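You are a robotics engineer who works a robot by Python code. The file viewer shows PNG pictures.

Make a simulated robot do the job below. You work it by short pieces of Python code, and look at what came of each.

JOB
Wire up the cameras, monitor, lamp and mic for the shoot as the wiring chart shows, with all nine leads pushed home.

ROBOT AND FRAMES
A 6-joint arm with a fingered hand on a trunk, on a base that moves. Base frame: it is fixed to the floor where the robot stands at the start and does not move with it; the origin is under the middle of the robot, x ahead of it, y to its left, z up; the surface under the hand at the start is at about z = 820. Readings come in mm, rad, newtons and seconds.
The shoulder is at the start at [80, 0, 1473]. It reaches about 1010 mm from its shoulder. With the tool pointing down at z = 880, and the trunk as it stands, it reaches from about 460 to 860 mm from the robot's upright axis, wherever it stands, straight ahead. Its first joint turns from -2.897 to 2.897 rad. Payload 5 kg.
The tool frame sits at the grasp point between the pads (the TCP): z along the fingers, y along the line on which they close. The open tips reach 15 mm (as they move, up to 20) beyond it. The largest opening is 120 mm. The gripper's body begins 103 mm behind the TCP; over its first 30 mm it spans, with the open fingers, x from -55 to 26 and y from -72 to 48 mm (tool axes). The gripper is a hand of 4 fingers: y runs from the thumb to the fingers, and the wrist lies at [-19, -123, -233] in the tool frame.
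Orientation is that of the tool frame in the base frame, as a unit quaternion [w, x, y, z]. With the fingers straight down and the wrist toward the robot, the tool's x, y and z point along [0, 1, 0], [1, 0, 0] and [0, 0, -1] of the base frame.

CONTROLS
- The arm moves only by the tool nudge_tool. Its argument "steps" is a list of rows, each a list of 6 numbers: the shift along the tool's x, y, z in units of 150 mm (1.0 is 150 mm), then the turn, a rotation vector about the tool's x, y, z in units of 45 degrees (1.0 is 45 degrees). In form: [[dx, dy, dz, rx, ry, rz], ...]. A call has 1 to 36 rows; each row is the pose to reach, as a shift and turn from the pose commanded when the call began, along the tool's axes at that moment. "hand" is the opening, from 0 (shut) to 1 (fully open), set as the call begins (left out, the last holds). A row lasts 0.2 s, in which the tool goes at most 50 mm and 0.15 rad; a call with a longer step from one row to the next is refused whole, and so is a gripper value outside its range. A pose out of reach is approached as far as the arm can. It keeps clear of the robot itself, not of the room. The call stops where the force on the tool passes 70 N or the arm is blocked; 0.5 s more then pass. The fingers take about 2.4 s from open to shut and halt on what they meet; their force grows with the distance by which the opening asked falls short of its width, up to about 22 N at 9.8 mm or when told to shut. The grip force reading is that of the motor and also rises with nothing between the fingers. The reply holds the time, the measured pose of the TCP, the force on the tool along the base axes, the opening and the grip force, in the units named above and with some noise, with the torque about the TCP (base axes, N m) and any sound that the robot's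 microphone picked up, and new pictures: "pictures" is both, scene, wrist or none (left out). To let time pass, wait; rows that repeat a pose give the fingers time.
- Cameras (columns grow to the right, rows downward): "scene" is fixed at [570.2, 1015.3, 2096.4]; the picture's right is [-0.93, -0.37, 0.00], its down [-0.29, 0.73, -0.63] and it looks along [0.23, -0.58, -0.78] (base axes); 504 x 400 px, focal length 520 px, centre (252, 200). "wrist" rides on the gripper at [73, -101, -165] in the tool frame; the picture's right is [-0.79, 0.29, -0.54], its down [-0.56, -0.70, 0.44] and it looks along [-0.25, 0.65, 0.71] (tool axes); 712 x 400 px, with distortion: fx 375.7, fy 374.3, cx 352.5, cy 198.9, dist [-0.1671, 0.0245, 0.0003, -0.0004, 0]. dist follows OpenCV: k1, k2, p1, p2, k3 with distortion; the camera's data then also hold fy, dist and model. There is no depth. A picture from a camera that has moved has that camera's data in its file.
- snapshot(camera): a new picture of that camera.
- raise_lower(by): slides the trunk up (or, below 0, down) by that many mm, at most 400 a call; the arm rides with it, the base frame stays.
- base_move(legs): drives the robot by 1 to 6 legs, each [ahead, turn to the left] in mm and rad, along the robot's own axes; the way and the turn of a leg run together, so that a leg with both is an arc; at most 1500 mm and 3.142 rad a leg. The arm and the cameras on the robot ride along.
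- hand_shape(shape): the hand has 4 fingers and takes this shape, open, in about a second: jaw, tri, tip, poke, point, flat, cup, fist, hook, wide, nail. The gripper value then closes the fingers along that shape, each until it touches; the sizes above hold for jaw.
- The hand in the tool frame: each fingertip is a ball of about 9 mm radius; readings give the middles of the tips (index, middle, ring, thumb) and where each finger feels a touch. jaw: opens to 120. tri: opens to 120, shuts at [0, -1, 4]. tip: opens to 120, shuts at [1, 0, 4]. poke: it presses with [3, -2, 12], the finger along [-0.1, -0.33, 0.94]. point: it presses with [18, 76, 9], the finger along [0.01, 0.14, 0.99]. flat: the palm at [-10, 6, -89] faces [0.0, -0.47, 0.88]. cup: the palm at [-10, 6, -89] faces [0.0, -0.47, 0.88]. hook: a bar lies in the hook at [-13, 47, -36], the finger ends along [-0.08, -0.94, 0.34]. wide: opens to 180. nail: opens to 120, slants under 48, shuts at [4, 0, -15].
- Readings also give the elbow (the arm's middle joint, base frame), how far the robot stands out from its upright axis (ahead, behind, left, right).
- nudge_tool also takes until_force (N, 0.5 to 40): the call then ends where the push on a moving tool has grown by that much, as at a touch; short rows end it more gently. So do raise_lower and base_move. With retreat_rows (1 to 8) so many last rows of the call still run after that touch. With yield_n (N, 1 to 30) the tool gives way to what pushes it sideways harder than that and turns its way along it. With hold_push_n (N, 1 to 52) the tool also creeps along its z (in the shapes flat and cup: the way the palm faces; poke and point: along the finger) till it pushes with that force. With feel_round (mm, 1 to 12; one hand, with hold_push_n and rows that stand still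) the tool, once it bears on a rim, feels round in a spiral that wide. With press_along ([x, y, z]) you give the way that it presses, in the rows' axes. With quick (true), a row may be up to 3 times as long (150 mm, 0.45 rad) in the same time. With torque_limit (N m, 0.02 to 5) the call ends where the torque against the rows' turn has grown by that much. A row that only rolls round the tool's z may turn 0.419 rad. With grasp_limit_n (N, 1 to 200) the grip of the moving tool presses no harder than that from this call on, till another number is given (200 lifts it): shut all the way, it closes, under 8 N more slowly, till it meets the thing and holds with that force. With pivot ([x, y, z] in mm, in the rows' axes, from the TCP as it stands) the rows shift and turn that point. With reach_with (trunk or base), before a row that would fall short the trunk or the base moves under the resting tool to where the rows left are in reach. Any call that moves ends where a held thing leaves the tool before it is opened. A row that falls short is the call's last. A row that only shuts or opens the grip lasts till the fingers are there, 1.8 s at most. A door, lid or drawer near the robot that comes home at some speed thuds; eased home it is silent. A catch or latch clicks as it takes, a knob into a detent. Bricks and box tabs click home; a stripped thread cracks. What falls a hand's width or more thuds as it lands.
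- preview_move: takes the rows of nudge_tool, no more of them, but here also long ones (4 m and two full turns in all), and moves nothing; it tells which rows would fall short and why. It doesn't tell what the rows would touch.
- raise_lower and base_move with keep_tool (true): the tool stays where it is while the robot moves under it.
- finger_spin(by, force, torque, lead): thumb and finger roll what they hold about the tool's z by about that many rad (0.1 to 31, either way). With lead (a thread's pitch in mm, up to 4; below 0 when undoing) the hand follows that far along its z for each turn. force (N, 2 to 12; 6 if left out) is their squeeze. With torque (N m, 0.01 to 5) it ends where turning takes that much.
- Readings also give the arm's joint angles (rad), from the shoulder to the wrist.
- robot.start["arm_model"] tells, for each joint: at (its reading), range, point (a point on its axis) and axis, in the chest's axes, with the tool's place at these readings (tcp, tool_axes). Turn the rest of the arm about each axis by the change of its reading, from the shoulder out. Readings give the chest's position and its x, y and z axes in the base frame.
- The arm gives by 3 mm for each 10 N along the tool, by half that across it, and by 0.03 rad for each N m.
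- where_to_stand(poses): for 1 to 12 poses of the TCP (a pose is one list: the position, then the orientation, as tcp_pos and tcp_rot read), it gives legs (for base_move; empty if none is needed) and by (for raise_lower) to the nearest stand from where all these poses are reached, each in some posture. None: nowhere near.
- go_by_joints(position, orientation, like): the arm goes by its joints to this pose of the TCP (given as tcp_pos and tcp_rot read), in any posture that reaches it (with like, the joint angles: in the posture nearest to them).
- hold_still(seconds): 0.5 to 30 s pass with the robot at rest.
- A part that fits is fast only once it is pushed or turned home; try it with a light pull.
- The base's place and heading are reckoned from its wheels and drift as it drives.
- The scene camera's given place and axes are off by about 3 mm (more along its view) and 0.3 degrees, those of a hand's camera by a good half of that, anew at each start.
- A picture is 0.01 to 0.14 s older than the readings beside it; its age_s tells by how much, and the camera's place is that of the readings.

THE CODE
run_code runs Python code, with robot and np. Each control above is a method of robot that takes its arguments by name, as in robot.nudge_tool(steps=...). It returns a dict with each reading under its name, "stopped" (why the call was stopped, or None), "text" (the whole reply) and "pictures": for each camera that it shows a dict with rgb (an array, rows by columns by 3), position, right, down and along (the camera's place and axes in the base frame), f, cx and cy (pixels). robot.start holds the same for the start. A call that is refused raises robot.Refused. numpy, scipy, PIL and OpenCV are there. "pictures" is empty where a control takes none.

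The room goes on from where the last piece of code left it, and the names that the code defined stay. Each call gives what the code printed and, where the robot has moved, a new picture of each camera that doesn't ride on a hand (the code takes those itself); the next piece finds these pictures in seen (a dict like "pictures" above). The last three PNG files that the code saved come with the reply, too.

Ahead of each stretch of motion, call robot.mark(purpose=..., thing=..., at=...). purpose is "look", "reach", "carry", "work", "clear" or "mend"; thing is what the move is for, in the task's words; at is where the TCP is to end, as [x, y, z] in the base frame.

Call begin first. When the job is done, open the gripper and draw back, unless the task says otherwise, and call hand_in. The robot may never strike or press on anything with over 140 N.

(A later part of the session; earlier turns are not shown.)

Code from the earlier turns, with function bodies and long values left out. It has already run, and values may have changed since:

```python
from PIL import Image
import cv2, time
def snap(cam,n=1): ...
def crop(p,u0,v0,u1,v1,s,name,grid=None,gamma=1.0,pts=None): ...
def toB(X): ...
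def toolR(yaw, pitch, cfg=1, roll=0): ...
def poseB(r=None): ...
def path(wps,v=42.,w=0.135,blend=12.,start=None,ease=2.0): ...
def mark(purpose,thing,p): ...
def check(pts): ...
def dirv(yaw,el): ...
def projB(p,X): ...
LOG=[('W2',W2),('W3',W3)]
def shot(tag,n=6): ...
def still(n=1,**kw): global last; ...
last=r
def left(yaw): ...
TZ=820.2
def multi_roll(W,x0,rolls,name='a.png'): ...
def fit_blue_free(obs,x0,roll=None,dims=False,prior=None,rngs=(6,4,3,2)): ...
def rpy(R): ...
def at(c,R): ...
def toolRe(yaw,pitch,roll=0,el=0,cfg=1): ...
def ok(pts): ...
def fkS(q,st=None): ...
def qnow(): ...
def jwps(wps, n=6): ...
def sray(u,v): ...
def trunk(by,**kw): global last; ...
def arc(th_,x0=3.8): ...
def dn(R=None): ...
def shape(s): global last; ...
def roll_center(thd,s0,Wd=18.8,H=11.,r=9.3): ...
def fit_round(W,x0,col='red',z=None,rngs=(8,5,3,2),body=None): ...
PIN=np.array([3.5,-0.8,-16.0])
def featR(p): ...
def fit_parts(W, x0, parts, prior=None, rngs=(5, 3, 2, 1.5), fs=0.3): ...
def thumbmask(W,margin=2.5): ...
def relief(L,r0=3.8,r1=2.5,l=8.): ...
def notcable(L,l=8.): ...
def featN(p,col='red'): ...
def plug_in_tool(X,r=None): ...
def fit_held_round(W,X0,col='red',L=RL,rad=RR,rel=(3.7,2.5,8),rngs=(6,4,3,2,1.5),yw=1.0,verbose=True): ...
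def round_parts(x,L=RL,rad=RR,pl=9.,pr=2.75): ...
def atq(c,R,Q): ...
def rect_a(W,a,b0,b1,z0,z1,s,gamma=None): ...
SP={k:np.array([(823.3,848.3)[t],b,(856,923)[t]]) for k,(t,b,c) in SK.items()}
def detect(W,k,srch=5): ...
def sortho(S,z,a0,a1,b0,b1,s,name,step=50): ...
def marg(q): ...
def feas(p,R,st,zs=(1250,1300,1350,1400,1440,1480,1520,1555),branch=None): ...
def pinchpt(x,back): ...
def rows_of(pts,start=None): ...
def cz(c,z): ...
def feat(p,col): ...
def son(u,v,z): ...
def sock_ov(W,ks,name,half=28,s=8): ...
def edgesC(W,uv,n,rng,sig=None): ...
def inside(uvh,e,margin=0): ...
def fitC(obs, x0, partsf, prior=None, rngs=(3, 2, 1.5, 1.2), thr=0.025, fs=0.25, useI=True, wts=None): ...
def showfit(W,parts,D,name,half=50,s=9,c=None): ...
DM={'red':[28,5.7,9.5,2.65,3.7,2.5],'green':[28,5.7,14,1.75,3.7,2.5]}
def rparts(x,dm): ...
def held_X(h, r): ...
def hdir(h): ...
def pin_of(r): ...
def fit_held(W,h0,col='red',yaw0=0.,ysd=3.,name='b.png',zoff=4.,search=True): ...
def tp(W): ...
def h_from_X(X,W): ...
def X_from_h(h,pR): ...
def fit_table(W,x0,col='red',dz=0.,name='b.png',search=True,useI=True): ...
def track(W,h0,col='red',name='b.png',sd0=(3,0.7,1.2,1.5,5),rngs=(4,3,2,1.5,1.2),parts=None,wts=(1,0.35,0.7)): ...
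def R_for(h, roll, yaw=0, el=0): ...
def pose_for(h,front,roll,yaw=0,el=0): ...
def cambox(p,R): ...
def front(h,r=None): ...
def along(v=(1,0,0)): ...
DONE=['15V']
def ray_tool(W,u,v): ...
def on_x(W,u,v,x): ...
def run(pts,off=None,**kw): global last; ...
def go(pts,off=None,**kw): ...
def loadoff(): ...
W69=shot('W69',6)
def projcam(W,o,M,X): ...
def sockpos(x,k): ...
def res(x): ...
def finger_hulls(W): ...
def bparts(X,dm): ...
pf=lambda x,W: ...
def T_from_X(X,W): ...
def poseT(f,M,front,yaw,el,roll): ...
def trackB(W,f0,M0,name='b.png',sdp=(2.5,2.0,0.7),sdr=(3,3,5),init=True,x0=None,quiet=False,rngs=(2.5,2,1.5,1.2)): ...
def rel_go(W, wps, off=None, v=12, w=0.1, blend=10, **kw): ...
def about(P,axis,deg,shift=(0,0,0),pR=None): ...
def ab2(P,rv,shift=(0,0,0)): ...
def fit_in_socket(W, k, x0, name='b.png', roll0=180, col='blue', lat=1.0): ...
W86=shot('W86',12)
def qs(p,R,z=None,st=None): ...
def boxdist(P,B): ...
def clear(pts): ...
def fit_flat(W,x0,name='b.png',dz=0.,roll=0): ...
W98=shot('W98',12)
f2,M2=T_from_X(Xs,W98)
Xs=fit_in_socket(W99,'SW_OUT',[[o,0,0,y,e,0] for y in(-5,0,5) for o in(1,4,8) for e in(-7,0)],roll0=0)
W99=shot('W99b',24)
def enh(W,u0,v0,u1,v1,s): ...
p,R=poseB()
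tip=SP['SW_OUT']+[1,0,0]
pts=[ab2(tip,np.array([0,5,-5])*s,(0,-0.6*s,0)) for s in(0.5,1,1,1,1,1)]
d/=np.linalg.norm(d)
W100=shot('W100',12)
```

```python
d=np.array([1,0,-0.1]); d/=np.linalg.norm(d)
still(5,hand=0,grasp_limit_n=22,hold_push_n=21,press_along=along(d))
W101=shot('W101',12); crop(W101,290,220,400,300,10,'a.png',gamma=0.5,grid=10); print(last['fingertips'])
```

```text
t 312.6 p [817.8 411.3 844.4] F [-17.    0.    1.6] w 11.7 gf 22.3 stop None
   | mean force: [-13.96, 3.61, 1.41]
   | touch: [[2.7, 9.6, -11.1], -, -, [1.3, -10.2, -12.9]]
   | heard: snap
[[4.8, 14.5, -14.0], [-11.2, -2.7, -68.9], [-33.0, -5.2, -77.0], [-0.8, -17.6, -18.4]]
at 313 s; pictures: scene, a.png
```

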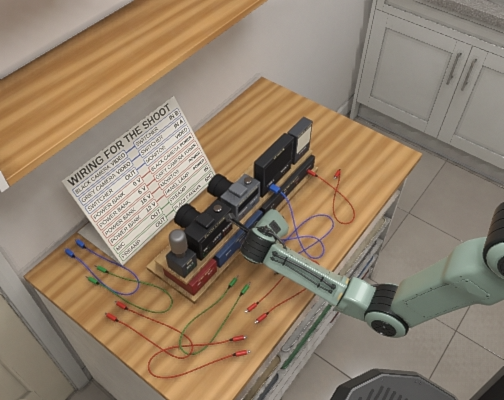

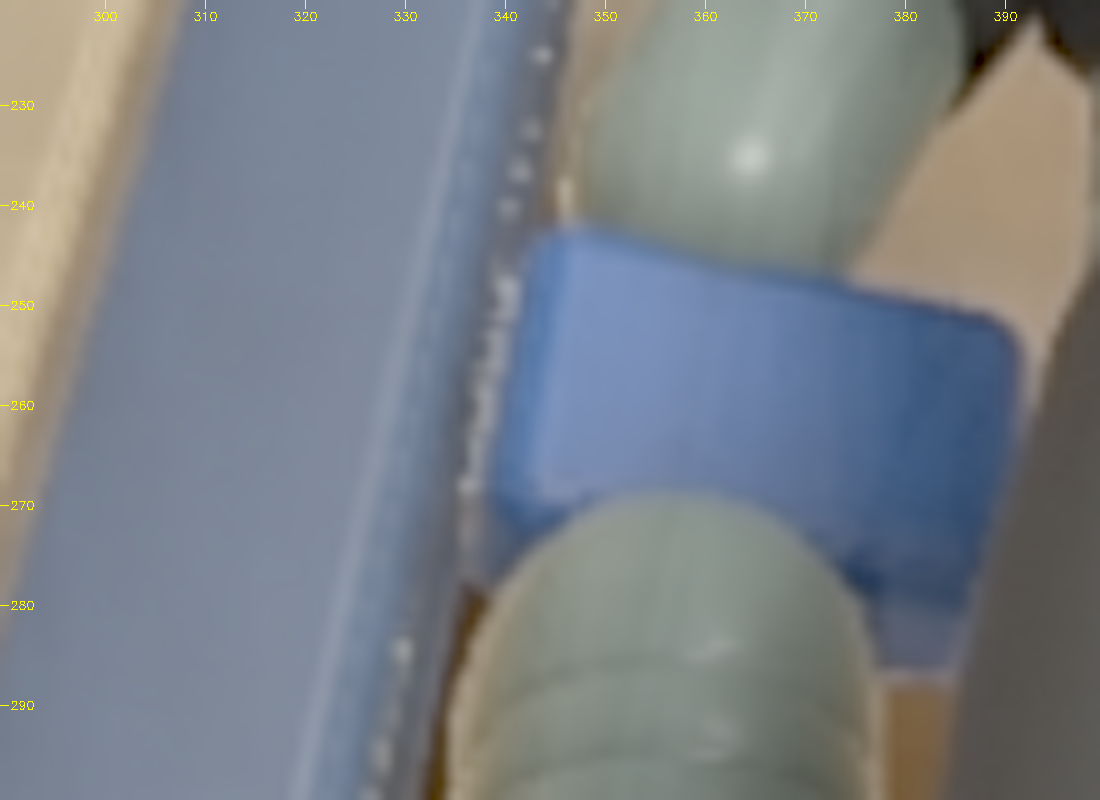

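```python
DONE.append('SW_OUT')
a=crop(W69,205,140,365,280,8,'a.png',gamma=0.8,grid=20)
b=crop(W69,50,100,240,200,7,'b.png',gamma=0.8,grid=20)
```

```text
at 313 s; pictures: a.png, b.png
```

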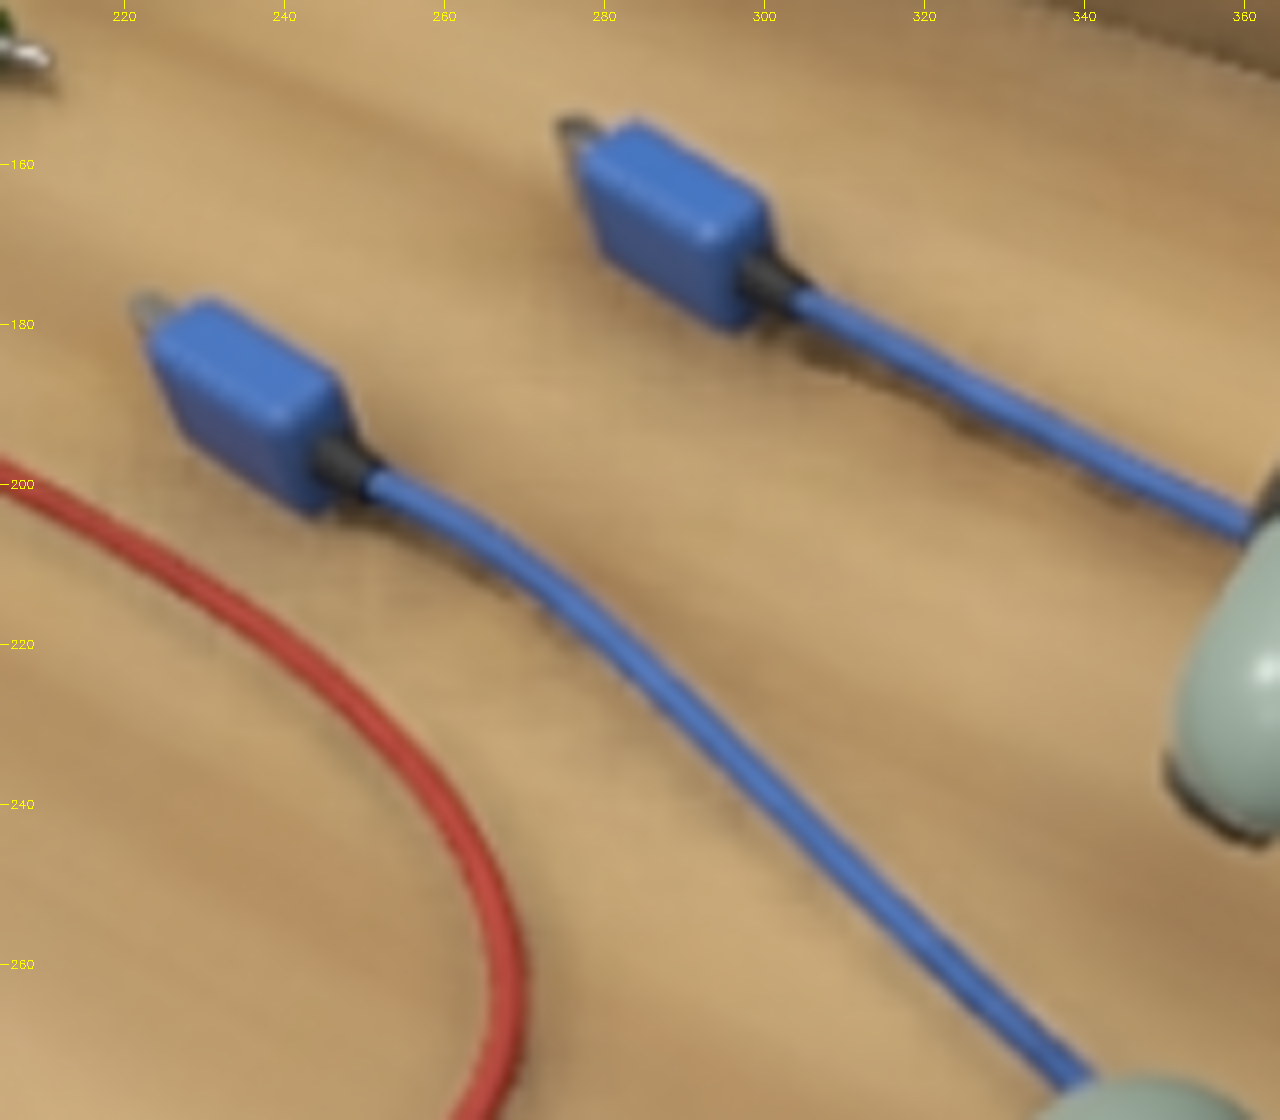

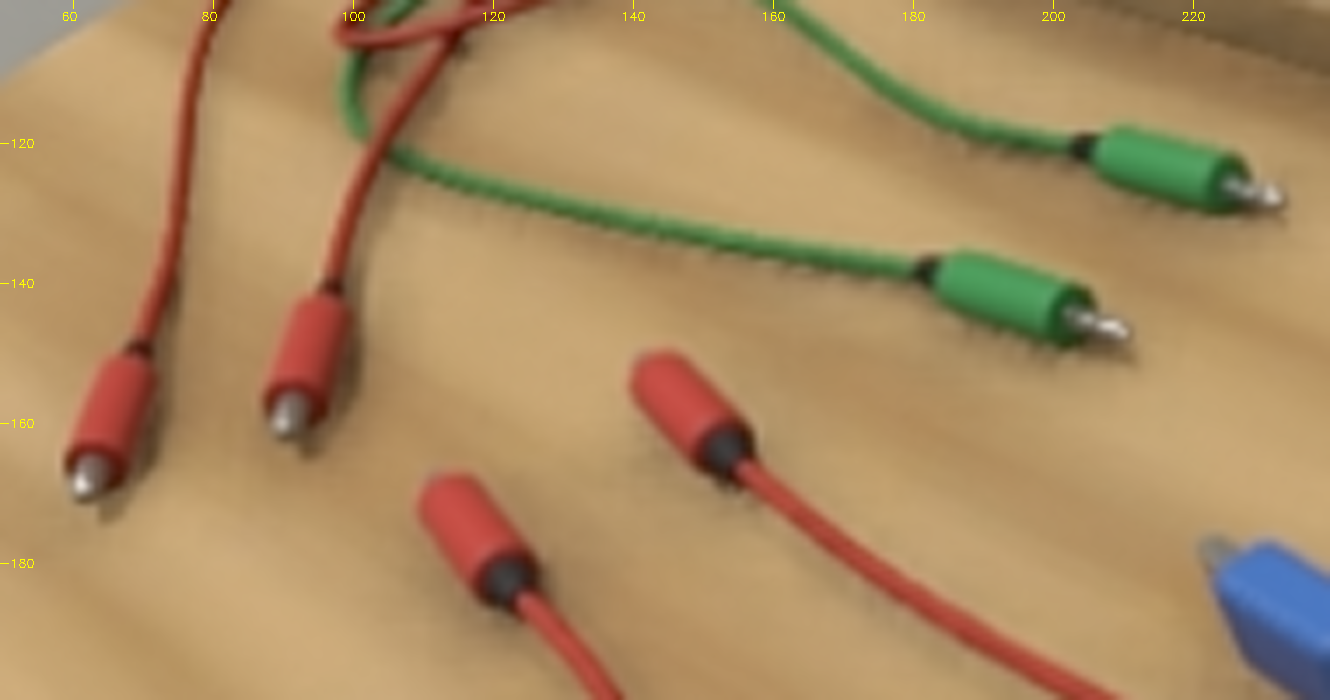

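```python
R3a=fit_table(W69,(648,632,83),name=None); R3b=fit_table(W69,(688,622,80),name=None)
def release_pts(n=2,back=0.7):
    p,R=poseB(); p0=p-[back,0,0]; return p0,R,[(p0,R)]*n
p0,R,pts=release_pts(3)
c=pinchpt(R3a,19); Rg=toolR(R3a[3],24)
pts+=path([(p0+[-8,0,22],R),at([740,450,915],toolR(15,24)),at(cz(c+[10,-25,0],895),toolR(70,24)),at(cz(c,858),Rg)],v=32,w=0.135,blend=14,start=(p0,R))
clear(pts); check(pts)
mark('clear','blue lead plug in switcher OUT',p0+[-8,0,22])
go(pts[:7],off=loadoff(),hand=30/120)
mark('reach','red lead plug',at(cz(c,830),Rg)[0])
go(pts[7:],hand=22/120)
W102=shot('W102',8); R3a=fit_table(W102,R3a[[0,1,3]],name='b.png'); crop(W102,0,0,712,400,2,'a.png',grid=50,gamma=0.8); print(last['fingertips'])
```

```text
table [648.8 634.3 825.7  76.8   0. ] res 0.14 n 39
table [688.  624.8 825.7  76.9   0. ] res 0.12 n 39
clearance cam, wrist, body [25. 97. 53.] at rows [0 0 0]
n 17 qmin [-0.19 -0.23  1.49 -0.77 -1.58  0.6 ] qmax [-0.12  0.27  2.18  0.03 -1.11  1.99] nan 0 maxstep 0.15
t 314.6 p [751.8 441.3 892. ] F [0.7 0.4 0.8] w 30.5 gf 0.1 stop None
t 317.0 p [644.7 619.5 840.2] F [-0.3  0.2 -0.9] w 21.6 gf 0.1 stop None
table [648.  629.  825.7  76.3   0. ] res 0.06 n 71
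[[4.2, 19.5, -15.1], [-12.0, -4.9, -55.7], [-33.1, -8.0, -65.4], [2.8, -21.7, -15.0]]
at 317 s; pictures: scene, b.png, a.png
```

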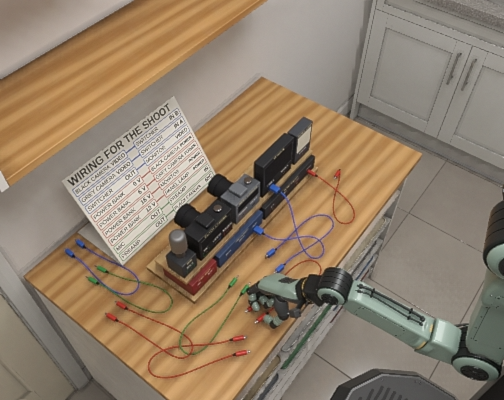

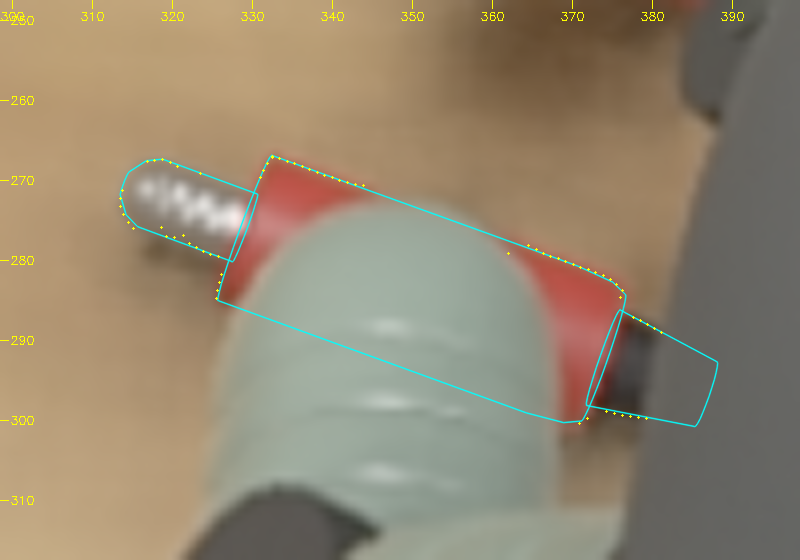

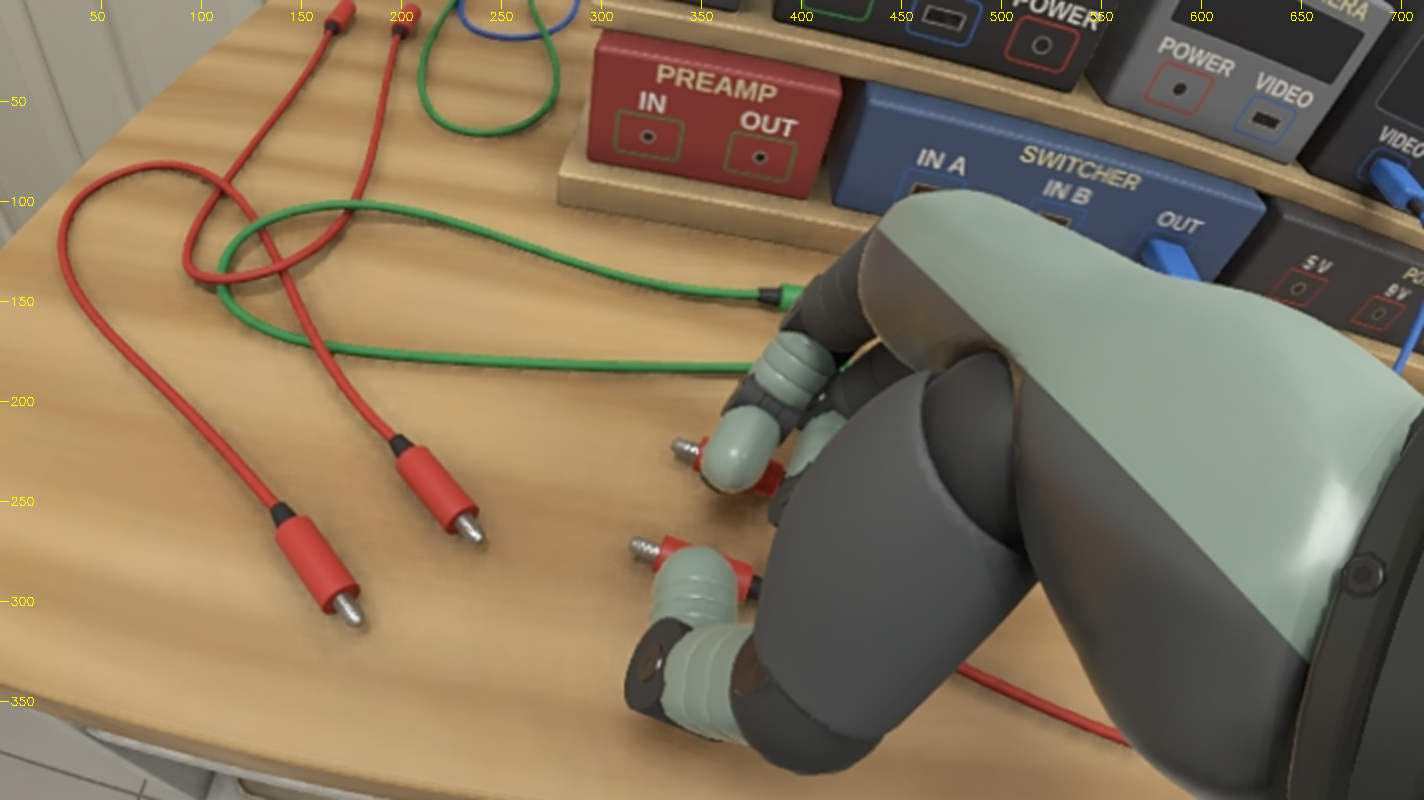

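```python
def touch_down(X,back,pitch,side=0.,yaw=None,roll=0,**kw):
    yaw=X[3] if yaw is None else yaw; c=pinchpt(X,back)+side*left(yaw); Rg=toolR(yaw,pitch,1,roll)
    pw,Rw=tp(LOG[-1][1]); p,R=poseB(); c=c+(p-pw)
    pts=path([at(cz(c,TZ+20),Rg),at(cz(c,TZ+6),Rg)],v=4.5,w=0.07,blend=5)
    go(pts,until_force=3,**kw); p,R=poseB(); pin=p+R@pin_of(last); print('pinch',pin.round(1),'aim',c.round(1),'tips z',[round((p+R@np.array(last['fingertips'][i]))[2]-TZ,1) for i in(0,3)])
def shut_on(X,col,tag):
    still(2,hand=0,grasp_limit_n=5,hold_push_n=3,press_along=dn()); W=shot(tag,8)
    X2=fit_table(W,[X[0],X[1],X[3]],col,dz=0.5,name='b.png'); h=h_from_X(X2,W); pin=pin_of(last); s=(pin-h[:3])@hdir(h)
    print('h',h.round(1),'back',round(-s,1),'axis-pin',(h[:3]+s*hdir(h)-pin).round(1)); return h
touch_down(R3a,20,24,side=1.5)
h0=shut_on(R3a,'red','W103')
```

```text
t 319.0 p [646.  613.3 823.1] F [-0.4 -0.   2.1] w 22.0 gf 0.1 stop stopped in row 8: the force on the tool changed by as much as was asked; the commanded pose now lies on the row's line, as far along as the tool got
   | touch: [[-3.2, 40.2, -18.4], -, -, -]
   | stopped in row 8: the force on the tool changed by as much as was asked; the commanded pose now lies on the row's line, as far along as the tool got
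pinch [645.  610.6 838.3] aim [641.8 609.9 825.7] tips z [np.float64(18.5), np.float64(17.7)]
t 321.1 p [645.5 613.5 822.8] F [-0.5  0.5  3.4] w 3.9 gf 5.7 stop None
   | mean force: [0.2, 0.3, 3.98]
   | touch: [[-0.2, 2.8, -7.5], -, -, [-1.9, -7.4, -4.8]]
table [646.6 631.  826.2  78.7   0. ] res 0.1 n 111
h [17.2 -3.1  3.9 -2.4 24. ] back 19.7 axis-pin [-5.1 -0.3 11.5]
at 321 s; pictures: scene, b.png
```

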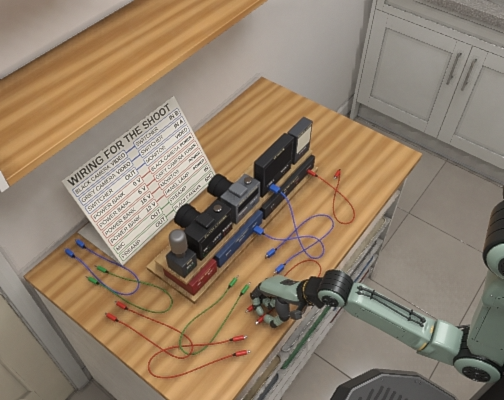

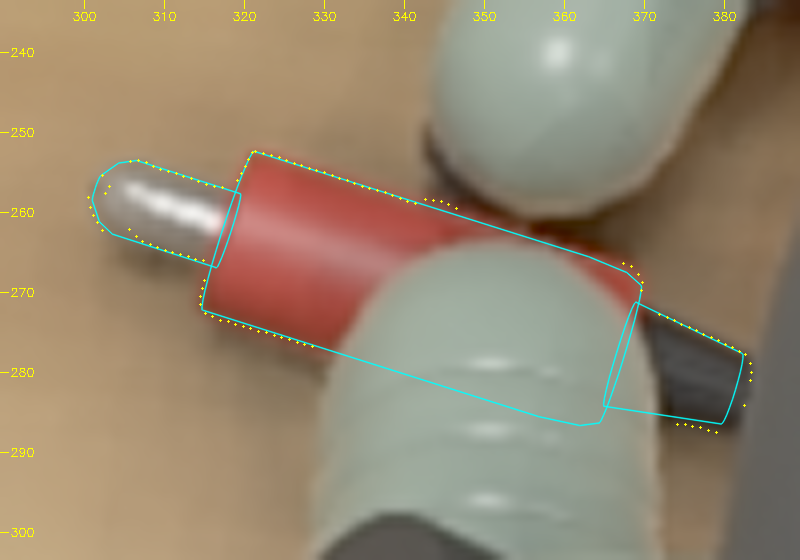

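```python
mark('mend','red lead plug: shove it clear of its twin',poseB()[0]+[-25,5,-8])
p,R=poseB(); u=left(77)
pts=path([(p+[0,0,1.0],R),(p+u*12+[0,0,0.5],R),(p+u*24+[0,0,-1.5],R),(p+u*31+[0,0,-3.5],R)],v=7,blend=6)
go(pts,off=np.array([0,0,-1.5]),hand=22/120)
W104=shot('W104',8); R3a=fit_table(W104,[646.6+24*u[0],631+24*u[1],80],name='b.png'); crop(W104,250,180,450,320,5,'a.png',gamma=0.7,grid=20); p,R=poseB(); print((p+R@pin_of(last)).round(1))
```

```text
PREVIEW would fall short: row 4, 5, 6 (row 4: the arm would meet the robot's body; short by 4.0 mm and 0.0 rad; the last pose is in reach with the trunk moved by -100.0 mm; with reach_with the robot looks for a place from which the rows are in reach)
n 6 qmin [-0.23 -0.32  2.06 -0.02 -1.04  0.6 ] qmax [-0.18 -0.26  2.09  0.02 -1.01  0.66] nan 0 maxstep 0.01
Traceback (most recent call last):
  File "code165", line 5, in <module>
    go(pts,off=np.array([0,0,-1.5]),hand=22/120)
    ~~^^^^^^^^^^^^^^^^^^^^^^^^^^^^^^^^^^^^^^^^^^
  File "code117", line 8, in go
    if 'every row is in reach' not in t: print('PREVIEW',t); check(pts); raise RuntimeError('not in reach')
                                                                         ^^^^^^^^^^^^^^^^^^^^^^^^^^^^^^^^^^
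RuntimeError: not in reach
at 321 s; pictures: scene
```

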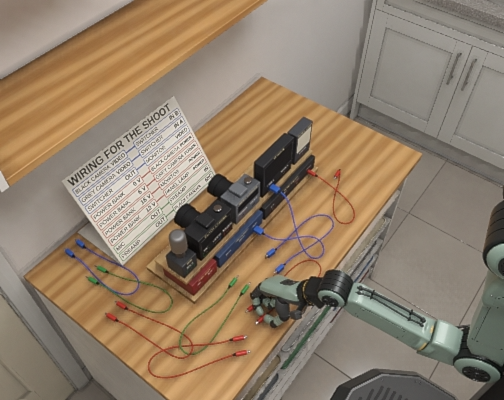

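```python
pe,Re=pts[-1]
for z in(1250,1290,1340,1393,1440,1480,1520,1555): print(z,qs(pe,Re,z),qs(*at([805,196,860],toolR(0,24)),z),qs(*at([828,136,928],toolR(0,12)),z))
print(qnow(),last['elbow'],toB(last['elbow']))
print(robot.preview_move(steps=rows_of(pts))['text'][:600])
```

```text
1250 (array([-0.23, -0.2 ,  2.44, -0.01, -1.49,  0.65]), np.float64(0.13)) (array([ 0.36,  0.39,  1.79, -0.49, -1.58,  1.24]), np.float64(0.43)) (array([ 0.43,  0.67,  1.58, -0.53, -1.76,  1.02]), np.float64(0.25))
1290 (array([-0.23, -0.25,  2.35, -0.02, -1.34,  0.65]), np.float64(0.21)) (array([ 0.36,  0.34,  1.73, -0.49, -1.48,  1.29]), np.float64(0.52)) (array([ 0.43,  0.62,  1.54, -0.52, -1.68,  1.07]), np.float64(0.32))
1340 (array([-0.23, -0.3 ,  2.23, -0.02, -1.18,  0.66]), np.float64(0.33)) (array([ 0.36,  0.31,  1.63, -0.5 , -1.37,  1.35]), np.float64(0.64)) (array([ 0.43,  0.57,  1.47, -0.52, -1.58,  1.13]), np.float64(0.42))
1393 (array([-0.23, -0.32,  2.09, -0.02, -1.02,  0.66]), np.float64(0.47)) (array([ 0.36,  0.28,  1.51, -0.52, -1.24,  1.42]), np.float64(0.77)) (array([ 0.43,  0.53,  1.38, -0.52, -1.47,  1.19]), np.float64(0.54))
1440 (array([-0.23, -0.33,  1.96, -0.02, -0.88,  0.66]), np.float64(0.61)) (array([ 0.36,  0.28,  1.38, -0.55, -1.12,  1.5 ]), np.float64(0.89)) (array([ 0.43,  0.51,  1.27, -0.53, -1.36,  1.26]), np.float64(0.65))
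1480 (array([-0.23, -0.31,  1.83, -0.02, -0.76,  0.67]), np.float64(0.73)) (array([ 0.36,  0.29,  1.24, -0.58, -1.02,  1.57]), np.float64(0.89)) (array([ 0.43,  0.5 ,  1.16, -0.55, -1.26,  1.32]), np.float64(0.75))
1520 (array([-0.23, -0.29,  1.69, -0.02, -0.65,  0.67]), np.float64(0.86)) (array([ 0.36,  0.31,  1.09, -0.64, -0.91,  1.67]), np.float64(0.74)) (array([ 0.43,  0.51,  1.03, -0.57, -1.16,  1.39]), np.float64(0.68))
1555 (array([-0.23, -0.26,  1.56, -0.03, -0.55,  0.68]), np.float64(0.89)) (array([ 0.36,  0.35,  0.92, -0.71, -0.81,  1.77]), np.float64(0.57)) (array([ 0.43,  0.54,  0.88, -0.61, -1.05,  1.47]), np.float64(0.53))
[-0.176 -0.25   2.044  0.026 -1.04   0.599] [283.8, 397.0, 988.2] [166.184 458.84  988.2  ]
would fall short: row 4, 5, 6 (row 4: the arm would meet the robot's body; short by 5.0 mm and 0.0 rad; the last pose is in reach with the trunk moved by -100.0 mm; with reach_with the robot looks for a place from which the rows are in reach)
fingertips at the last pose, as now bent (base frame): [[768.0, 425.0, 832.0], [738.0, 400.0, 872.0], [724.0, 382.0, 872.0], [745.0, 435.0, 833.0]]
at 321 s; pictures: scene
```

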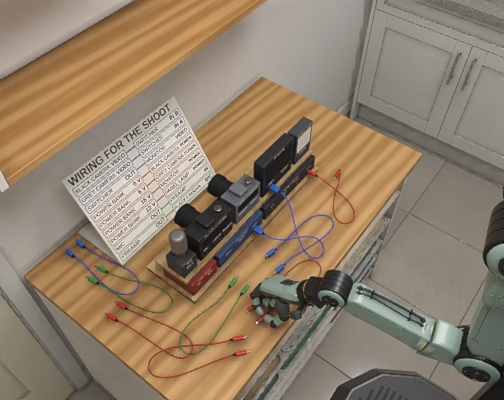

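```python
p,R=poseB(); c=p+R@PIN; u=left(72)
pts=path([at(c+[0,0,1.0],toolR(77,24)),at(c+u*12+[0,0,0.5],toolR(70,24)),at(c+u*22+[0,0,-1.5],toolR(64,24)),at(c+u*29+[0,0,-3.5],toolR(62,24))],v=7,w=0.08,blend=6)
check(pts)
go(pts,off=np.array([0,0,-1.5]),hand=22/120)
W104=shot('W104',8); R3a=fit_table(W104,[646.6+20*u[0],631+20*u[1],70],name='b.png'); crop(W104,250,180,450,320,5,'a.png',gamma=0.7,grid=20); p,R=poseB(); print((p+R@pin_of(last)).round(1))
```

```text
n 5 qmin [-0.4  -0.31  2.06 -0.33 -1.09  0.65] qmax [-0.2  -0.26  2.09 -0.01 -1.04  1.12] nan 0 maxstep 0.15
PREVIEW would fall short: row 3, 4, 5 (row 3: the arm would meet the robot's body; short by 5.0 mm and 0.052 rad; the last pose is in reach with the trunk moved by -100.0 mm; with reach_with the robot looks for a place from which the rows are in reach)
n 5 qmin [-0.4  -0.31  2.06 -0.33 -1.09  0.65] qmax [-0.2  -0.26  2.09 -0.01 -1.04  1.12] nan 0 maxstep 0.15
Traceback (most recent call last):
  File "code167", line 5, in <module>
    go(pts,off=np.array([0,0,-1.5]),hand=22/120)
    ~~^^^^^^^^^^^^^^^^^^^^^^^^^^^^^^^^^^^^^^^^^^
  File "code117", line 8, in go
    if 'every row is in reach' not in t: print('PREVIEW',t); check(pts); raise RuntimeError('not in reach')
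                                                                         ^^^^^^^^^^^^^^^^^^^^^^^^^^^^^^^^^^
RuntimeError: not in reach
at 321 s; pictures: scene
```

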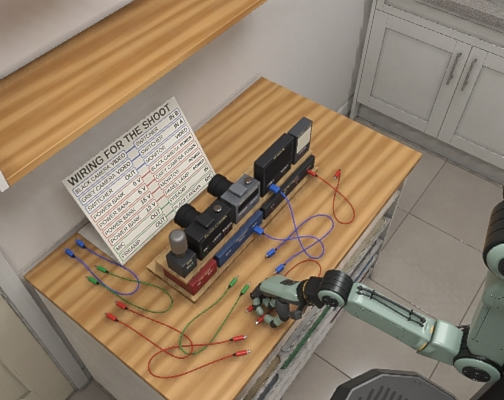

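```python
W=shot('W103b',12); p,R=poseB(); T=p+R@np.array([-3.2,40.2,-18.4]); print(T)
crop(W,290,150,450,300,6.5,'a.png',gamma=0.6,grid=20,pts=projB(W,T[None]))
S=snap('scene',24); crop(S,225,265,305,340,13,'b.png',grid=10,gamma=0.8);
```

```text
[682.096 593.862 838.399]
at 321 s; pictures: a.png, b.png
```

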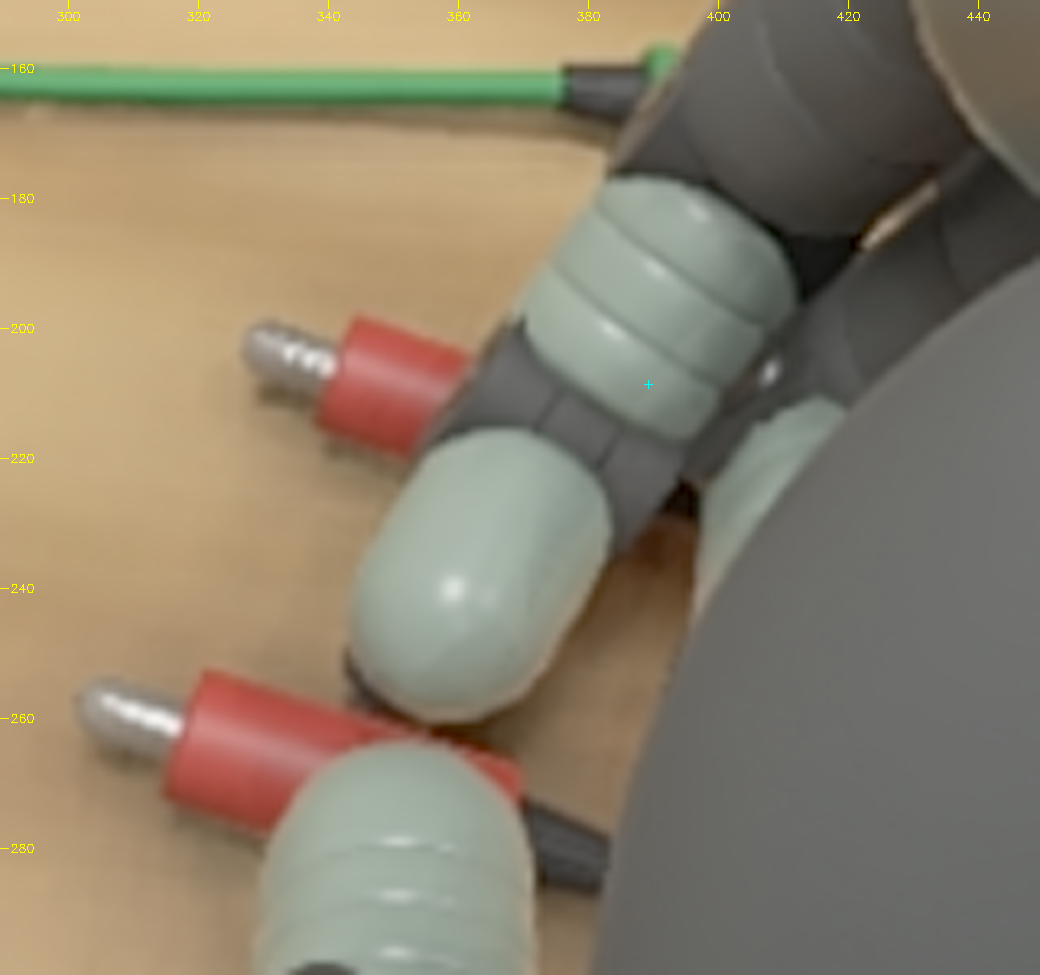

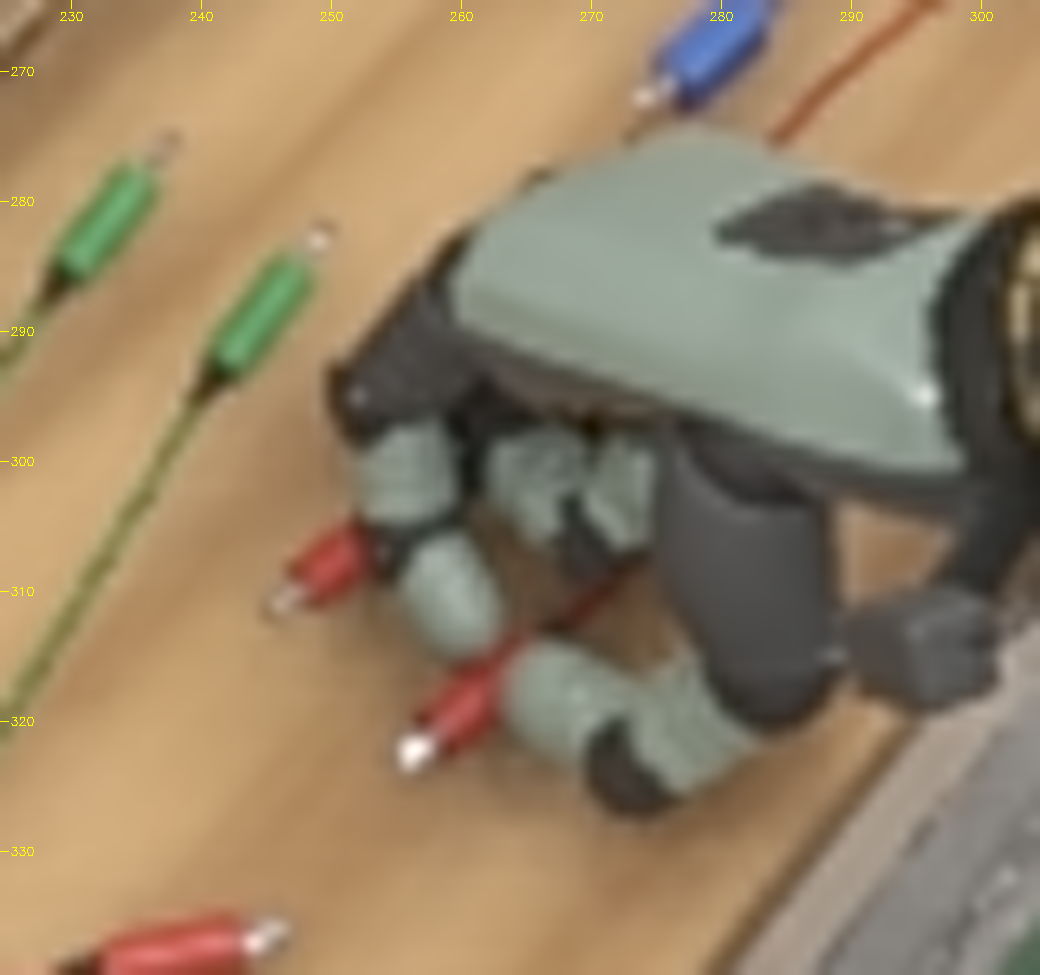

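```python
p,R=poseB()
go([(p+[0,0,2],R),(p+[0,0,5],R)],off=np.array([0,0,-1.5]),hand=22/120)
trunk(158,keep_tool=True)
p,R=poseB(); c=p+R@PIN; print(c,qnow()); u=left(75); c0=np.array([643.5,611,0])
pts=path([at(cz(c0,TZ+18.5),toolR(76,24)),at(cz(c0+u*12,TZ+18),toolR(74,24)),at(cz(c0+u*22,TZ+16.5),toolR(72,24)),at(cz(c0+u*29,TZ+14.5),toolR(72,24))],v=7,w=0.08,blend=6)
go(pts)
W104=shot('W104',8); R3a=fit_table(W104,[646.6+22*u[0],631+22*u[1],72],name='b.png'); crop(W104,250,180,450,320,5,'a.png',gamma=0.7,grid=20); p,R=poseB(); print((p+R@pin_of(last)).round(1))
```

```text
t 322.0 p [646.8 614.1 827.7] F [ 0.2  0.7 -0.5] w 12.5 gf 0.1 stop None
t 324.9 p [646.7 613.6 826.1] F [-0.1  0.2  0. ] w 22.3 gf 0.1 stop None
[645.174 610.574 842.136] [-0.178 -0.206  1.553  0.038 -0.595  0.581]
t 326.5 p [615.5 620.2 820.8] F [-1.3 -0.1  0.4] w 22.3 gf 0.0 stop None
table [627.  634.3 825.7  79.3   0. ] res 0.15 n 164
[615.6 617.3 836.2]
at 327 s; pictures: scene, b.png, a.png
```

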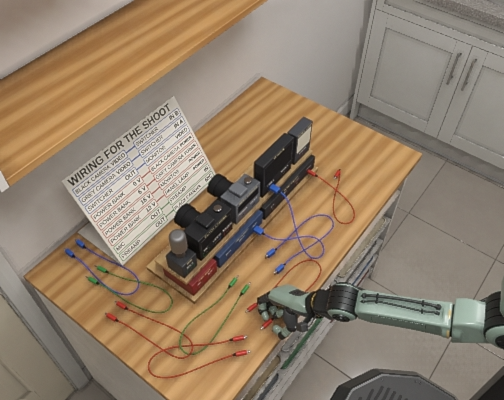

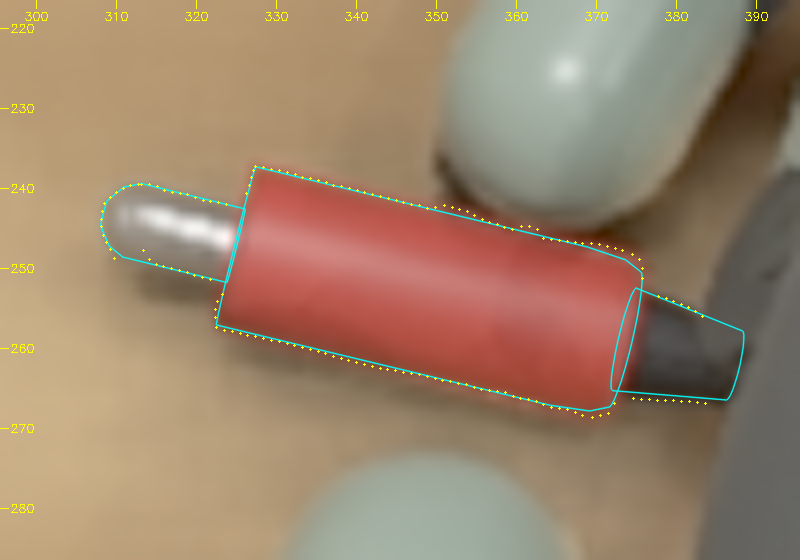

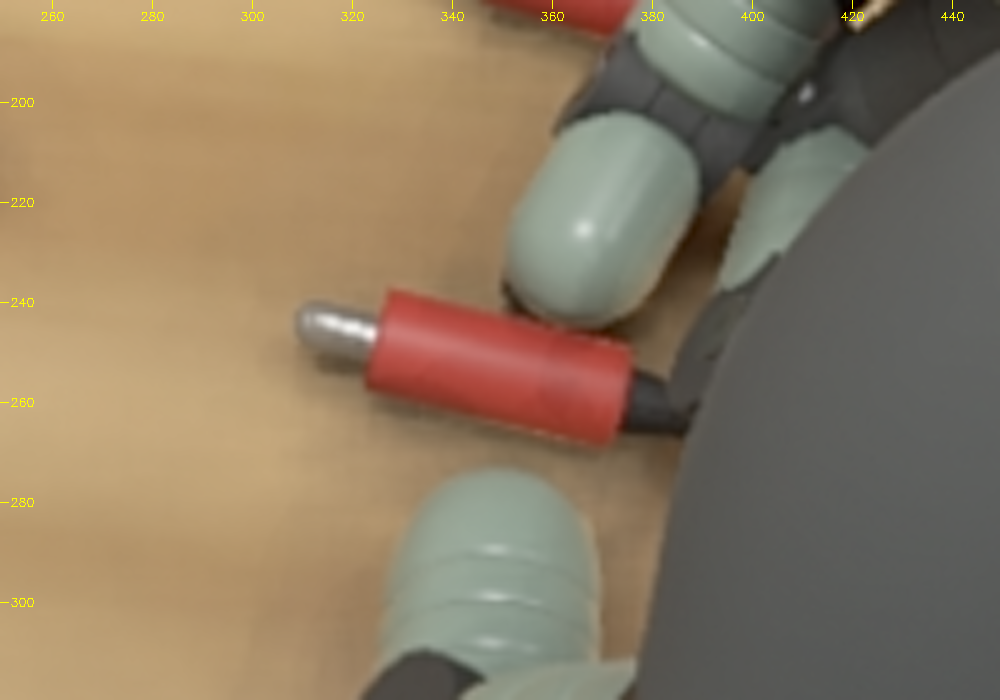

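```python
def touch_down(X,back,pitch,side=0.,yaw=None,roll=0,**kw):
    yaw=X[3] if yaw is None else yaw; c=pinchpt(X,back)+side*left(yaw); Rg=toolR(yaw,pitch,1,roll)
    pw,Rw=tp(LOG[-1][1]); p,R=poseB(); c=c+(p-pw); z0=(p+R@PIN)[2]
    pts=path([at(cz(c,min(TZ+20,z0-1)),Rg),at(cz(c,TZ+6),Rg)],v=4.5,w=0.07,blend=5)
    go(pts,until_force=3,**kw); p,R=poseB(); pin=p+R@pin_of(last); zz=[float(round((p+R@np.array(last['fingertips'][i]))[2]-TZ,1)) for i in(0,3)]
    print('pinch',pin.round(1),'aim',c.round(1),'tips z',zz)
    if np.mean(zz)>13: raise RuntimeError('landed high')
mark('reach','red lead plug',at(cz(pinchpt(R3a,20),830),toolR(76,24))[0])
touch_down(R3a,20,24,side=2,yaw=76)
h0=shut_on(R3a,'red','W105')
```

```text
t 328.2 p [624.5 618.9 815.5] F [ 1.1 -0.8  0.3] w 22.8 gf 0.1 stop stopped in row 5: the force on the tool changed by as much as was asked; the commanded pose now lies on the row's line, as far along as the tool got
   | touch: [[-1.7, 14.1, -6.5], -, -, -]
   | stopped in row 5: the force on the tool changed by as much as was asked; the commanded pose now lies on the row's line, as far along as the tool got
pinch [624.9 616.2 830.9] aim [621.3 615.1 825.7] tips z [9.8, 11.6]
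t 330.3 p [625.1 619.3 813.4] F [-1.5  0.6  3.6] w 5.3 gf 4.8 stop None
   | mean force: [-0.63, 0.73, 3.71]
   | touch: [[3.5, 2.9, -13.2], -, -, [2.0, -8.0, -11.3]]
table [624.2 635.3 826.2  82.    0. ] res 0.06 n 113
h [19.2 -4.9 -5.3 -6.2 24.3] back 18.6 axis-pin [-1.5 -1.7  2.8]
at 330 s; pictures: scene, b.png
```

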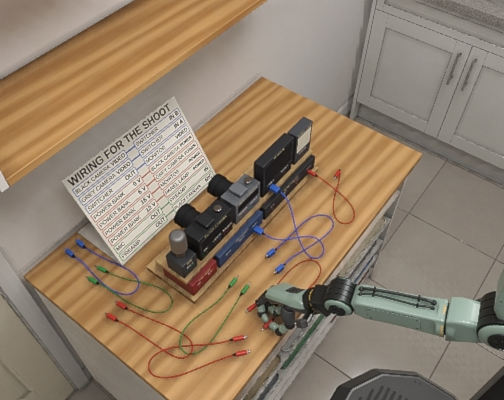

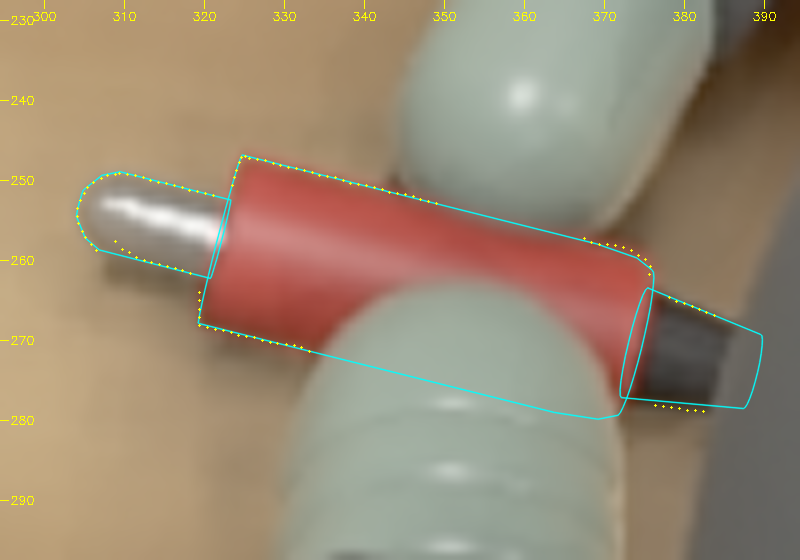

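```python
def lift(zs=(5,11,18,25),grip=12):
    p,R=poseB(); return [(p+[0,0,z],R) for z in zs]
def show_socks(W,ks):
    out=[]
    for k in ks:
        d=detect(W,k)
        if d is not None and d['score']>0.55: out.append((k,d['d'][1:].round(1).tolist(),round(float(d['score']),2),round(float(d['cos']),2)))
    print(out)
mark('carry','red lead plug to power bank 12 V',pose_for(h0,SP['12V'],0)[0])
pts=lift()
pts+=path([pose_for(h0,[650,560,900],0,70),pose_for(h0,[685,330,945],0,45),pose_for(h0,[725,120,910],0,10),pose_for(h0,SP['12V']-[42,0,-14],0)],v=32,w=0.12,blend=16,start=pts[-1])
clear(pts); clear([pose_for(h0,SP['12V']+[5,0,0],0)]); print(len(pts))
go(pts,hand=0,grasp_limit_n=12)
W106=shot('W106',10); h=track(W106,h0); show_socks(W106,['12V','9V','MON_PWR','LAMP']); crop(W106,0,0,712,400,2,'a.png',grid=50,gamma=0.7);
```

```text
clearance cam, wrist, body [ 59. 136.  98.] at rows [25 25 25]
clearance cam, wrist, body [11. 88. 51.] at rows [0 0 0]
26
t 336.0 p [764.4 191.9 856.3] F [ 0.3 -0.  -1. ] w 2.6 gf 5.7 stop None
   | touch: [[2.7, 2.8, -10.5], -, -, [1.2, -7.8, -12.6]]
held [18.9 -4.8 -4.  -6.  22.6] res 0.11 | back 18.4 axis-pin [-2.  -1.4  4.4] | bench [780.4 195.  867.6  -0.3   1.5]
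[('MON_PWR', [2.0, 3.2], 0.82, 0.49)]
at 336 s; pictures: scene, b.png, a.png
```

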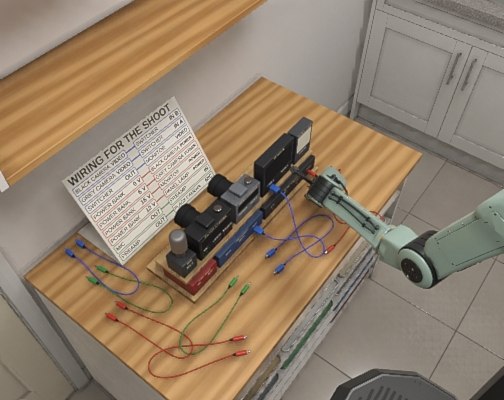

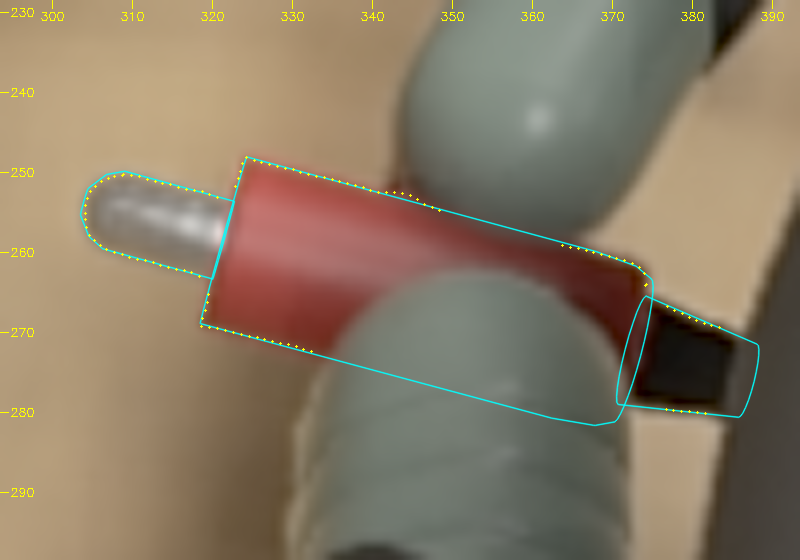

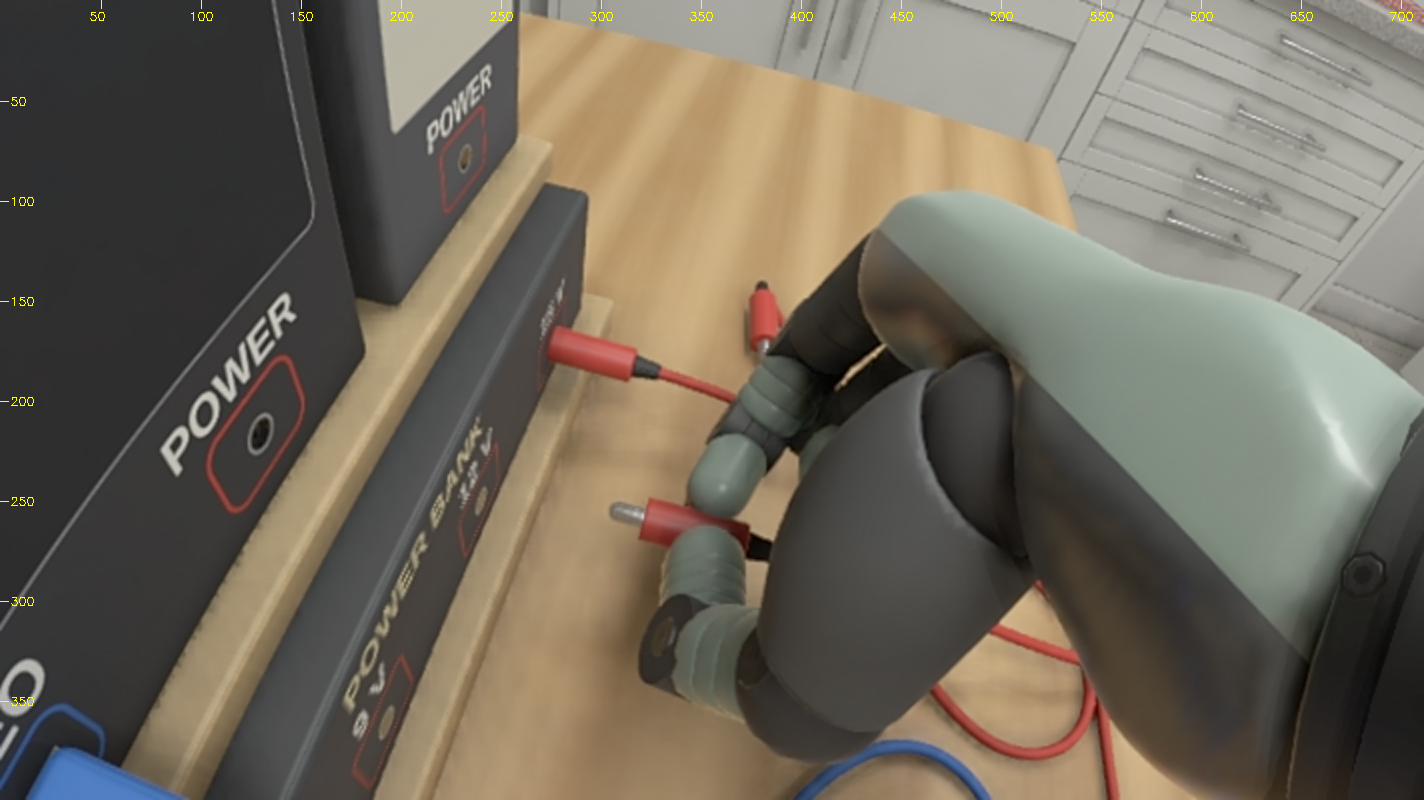

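```python
def approach(h,k,roll,tag,col='red',gap=4.,dsk=(0,0,0),h0=None):
    W=LOG[-1][1]; sk=SP[k]+np.array(dsk,float); pl=DM[col][2]
    rel_go(W,[pose_for(h,sk-[pl+gap+10,0,-1.5],roll),pose_for(h,sk-[pl+gap,0,0],roll)])
    W=shot(tag,8); h2=track(W,h if h0 is None else h0,col); print('off',(X_from_h(h2,tp(W))[:3]-sk).round(1)); return h2
def slide_in(h,k,col='red',dsk=(0,0,0),gain=0.7,f=5):
    W=LOG[-1][1]; X=X_from_h(h,tp(W)); tip=X[:3]+DM[col][2]*dirv(X[3],X[4]); sk=SP[k]+np.array(dsk,float)
    d=sk-X[:3]; e=(sk-tip)*gain; p,R=poseB(); n=int(np.ceil((d[0]+1)/2.5))
    pts=[(p+[0.5,e[1],e[2]],R)]+[(p+[(d[0]+1)*(i+1)/n,e[1],e[2]],R) for i in range(n)]
    go(pts,until_force=f); out=sk[0]-front(h)[0]; print('corr',e[1:].round(1),'still out',round(out,1)); return out
def push_home(F=18,n=6,grip=20,d=(1,0,-0.12),pts=None):
    d=np.array(d,float); d/=np.linalg.norm(d)
    r=still(n,hand=0,grasp_limit_n=grip,hold_push_n=F,press_along=along(d)) if pts is None else go(pts,hand=0,grasp_limit_n=grip,hold_push_n=F,press_along=along(d))
    return 'snap' in r['text']
h=approach(h,'12V',0,'W107',h0=h0)
mark('work','red lead plug into power bank 12 V',pose_for(h,SP['12V'],0)[0])
out=slide_in(h,'12V')
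W108=shot('W108',8); crop(W108,290,215,410,305,9,'a.png',gamma=0.6,grid=10);
```

```text
t 337.2 p [792.  193.7 846.1] F [-1.2 -0.4  0. ] w 3.0 gf 5.6 stop None
   | touch: [[2.8, 2.9, -9.2], -, -, [2.9, -6.6, -11.8]]
held [18.9 -4.4 -3.4 -4.7 22.1] res 0.12 | back 18.5 axis-pin [-2.2 -1.3  5.1] | bench [808.5 196.5 856.5  -1.1   0.5]
off [-14.7   0.5  -0.1]
t 339.5 p [804.1 194.4 848.4] F [-0.6  0.8  0.4] w 2.6 gf 11.5 stop stopped in row 8: the force on the tool changed by as much as was asked; the commanded pose now lies on the row's line, as far along as the tool got
   | touch: [[1.2, 2.6, -8.8], -, -, [3.0, -7.5, -9.8]]
   | stopped in row 8: the force on the tool changed by as much as was asked; the commanded pose now lies on the row's line, as far along as the tool got
corr [-0.2 -0. ] still out 2.6
at 340 s; pictures: scene, b.png, a.png
```

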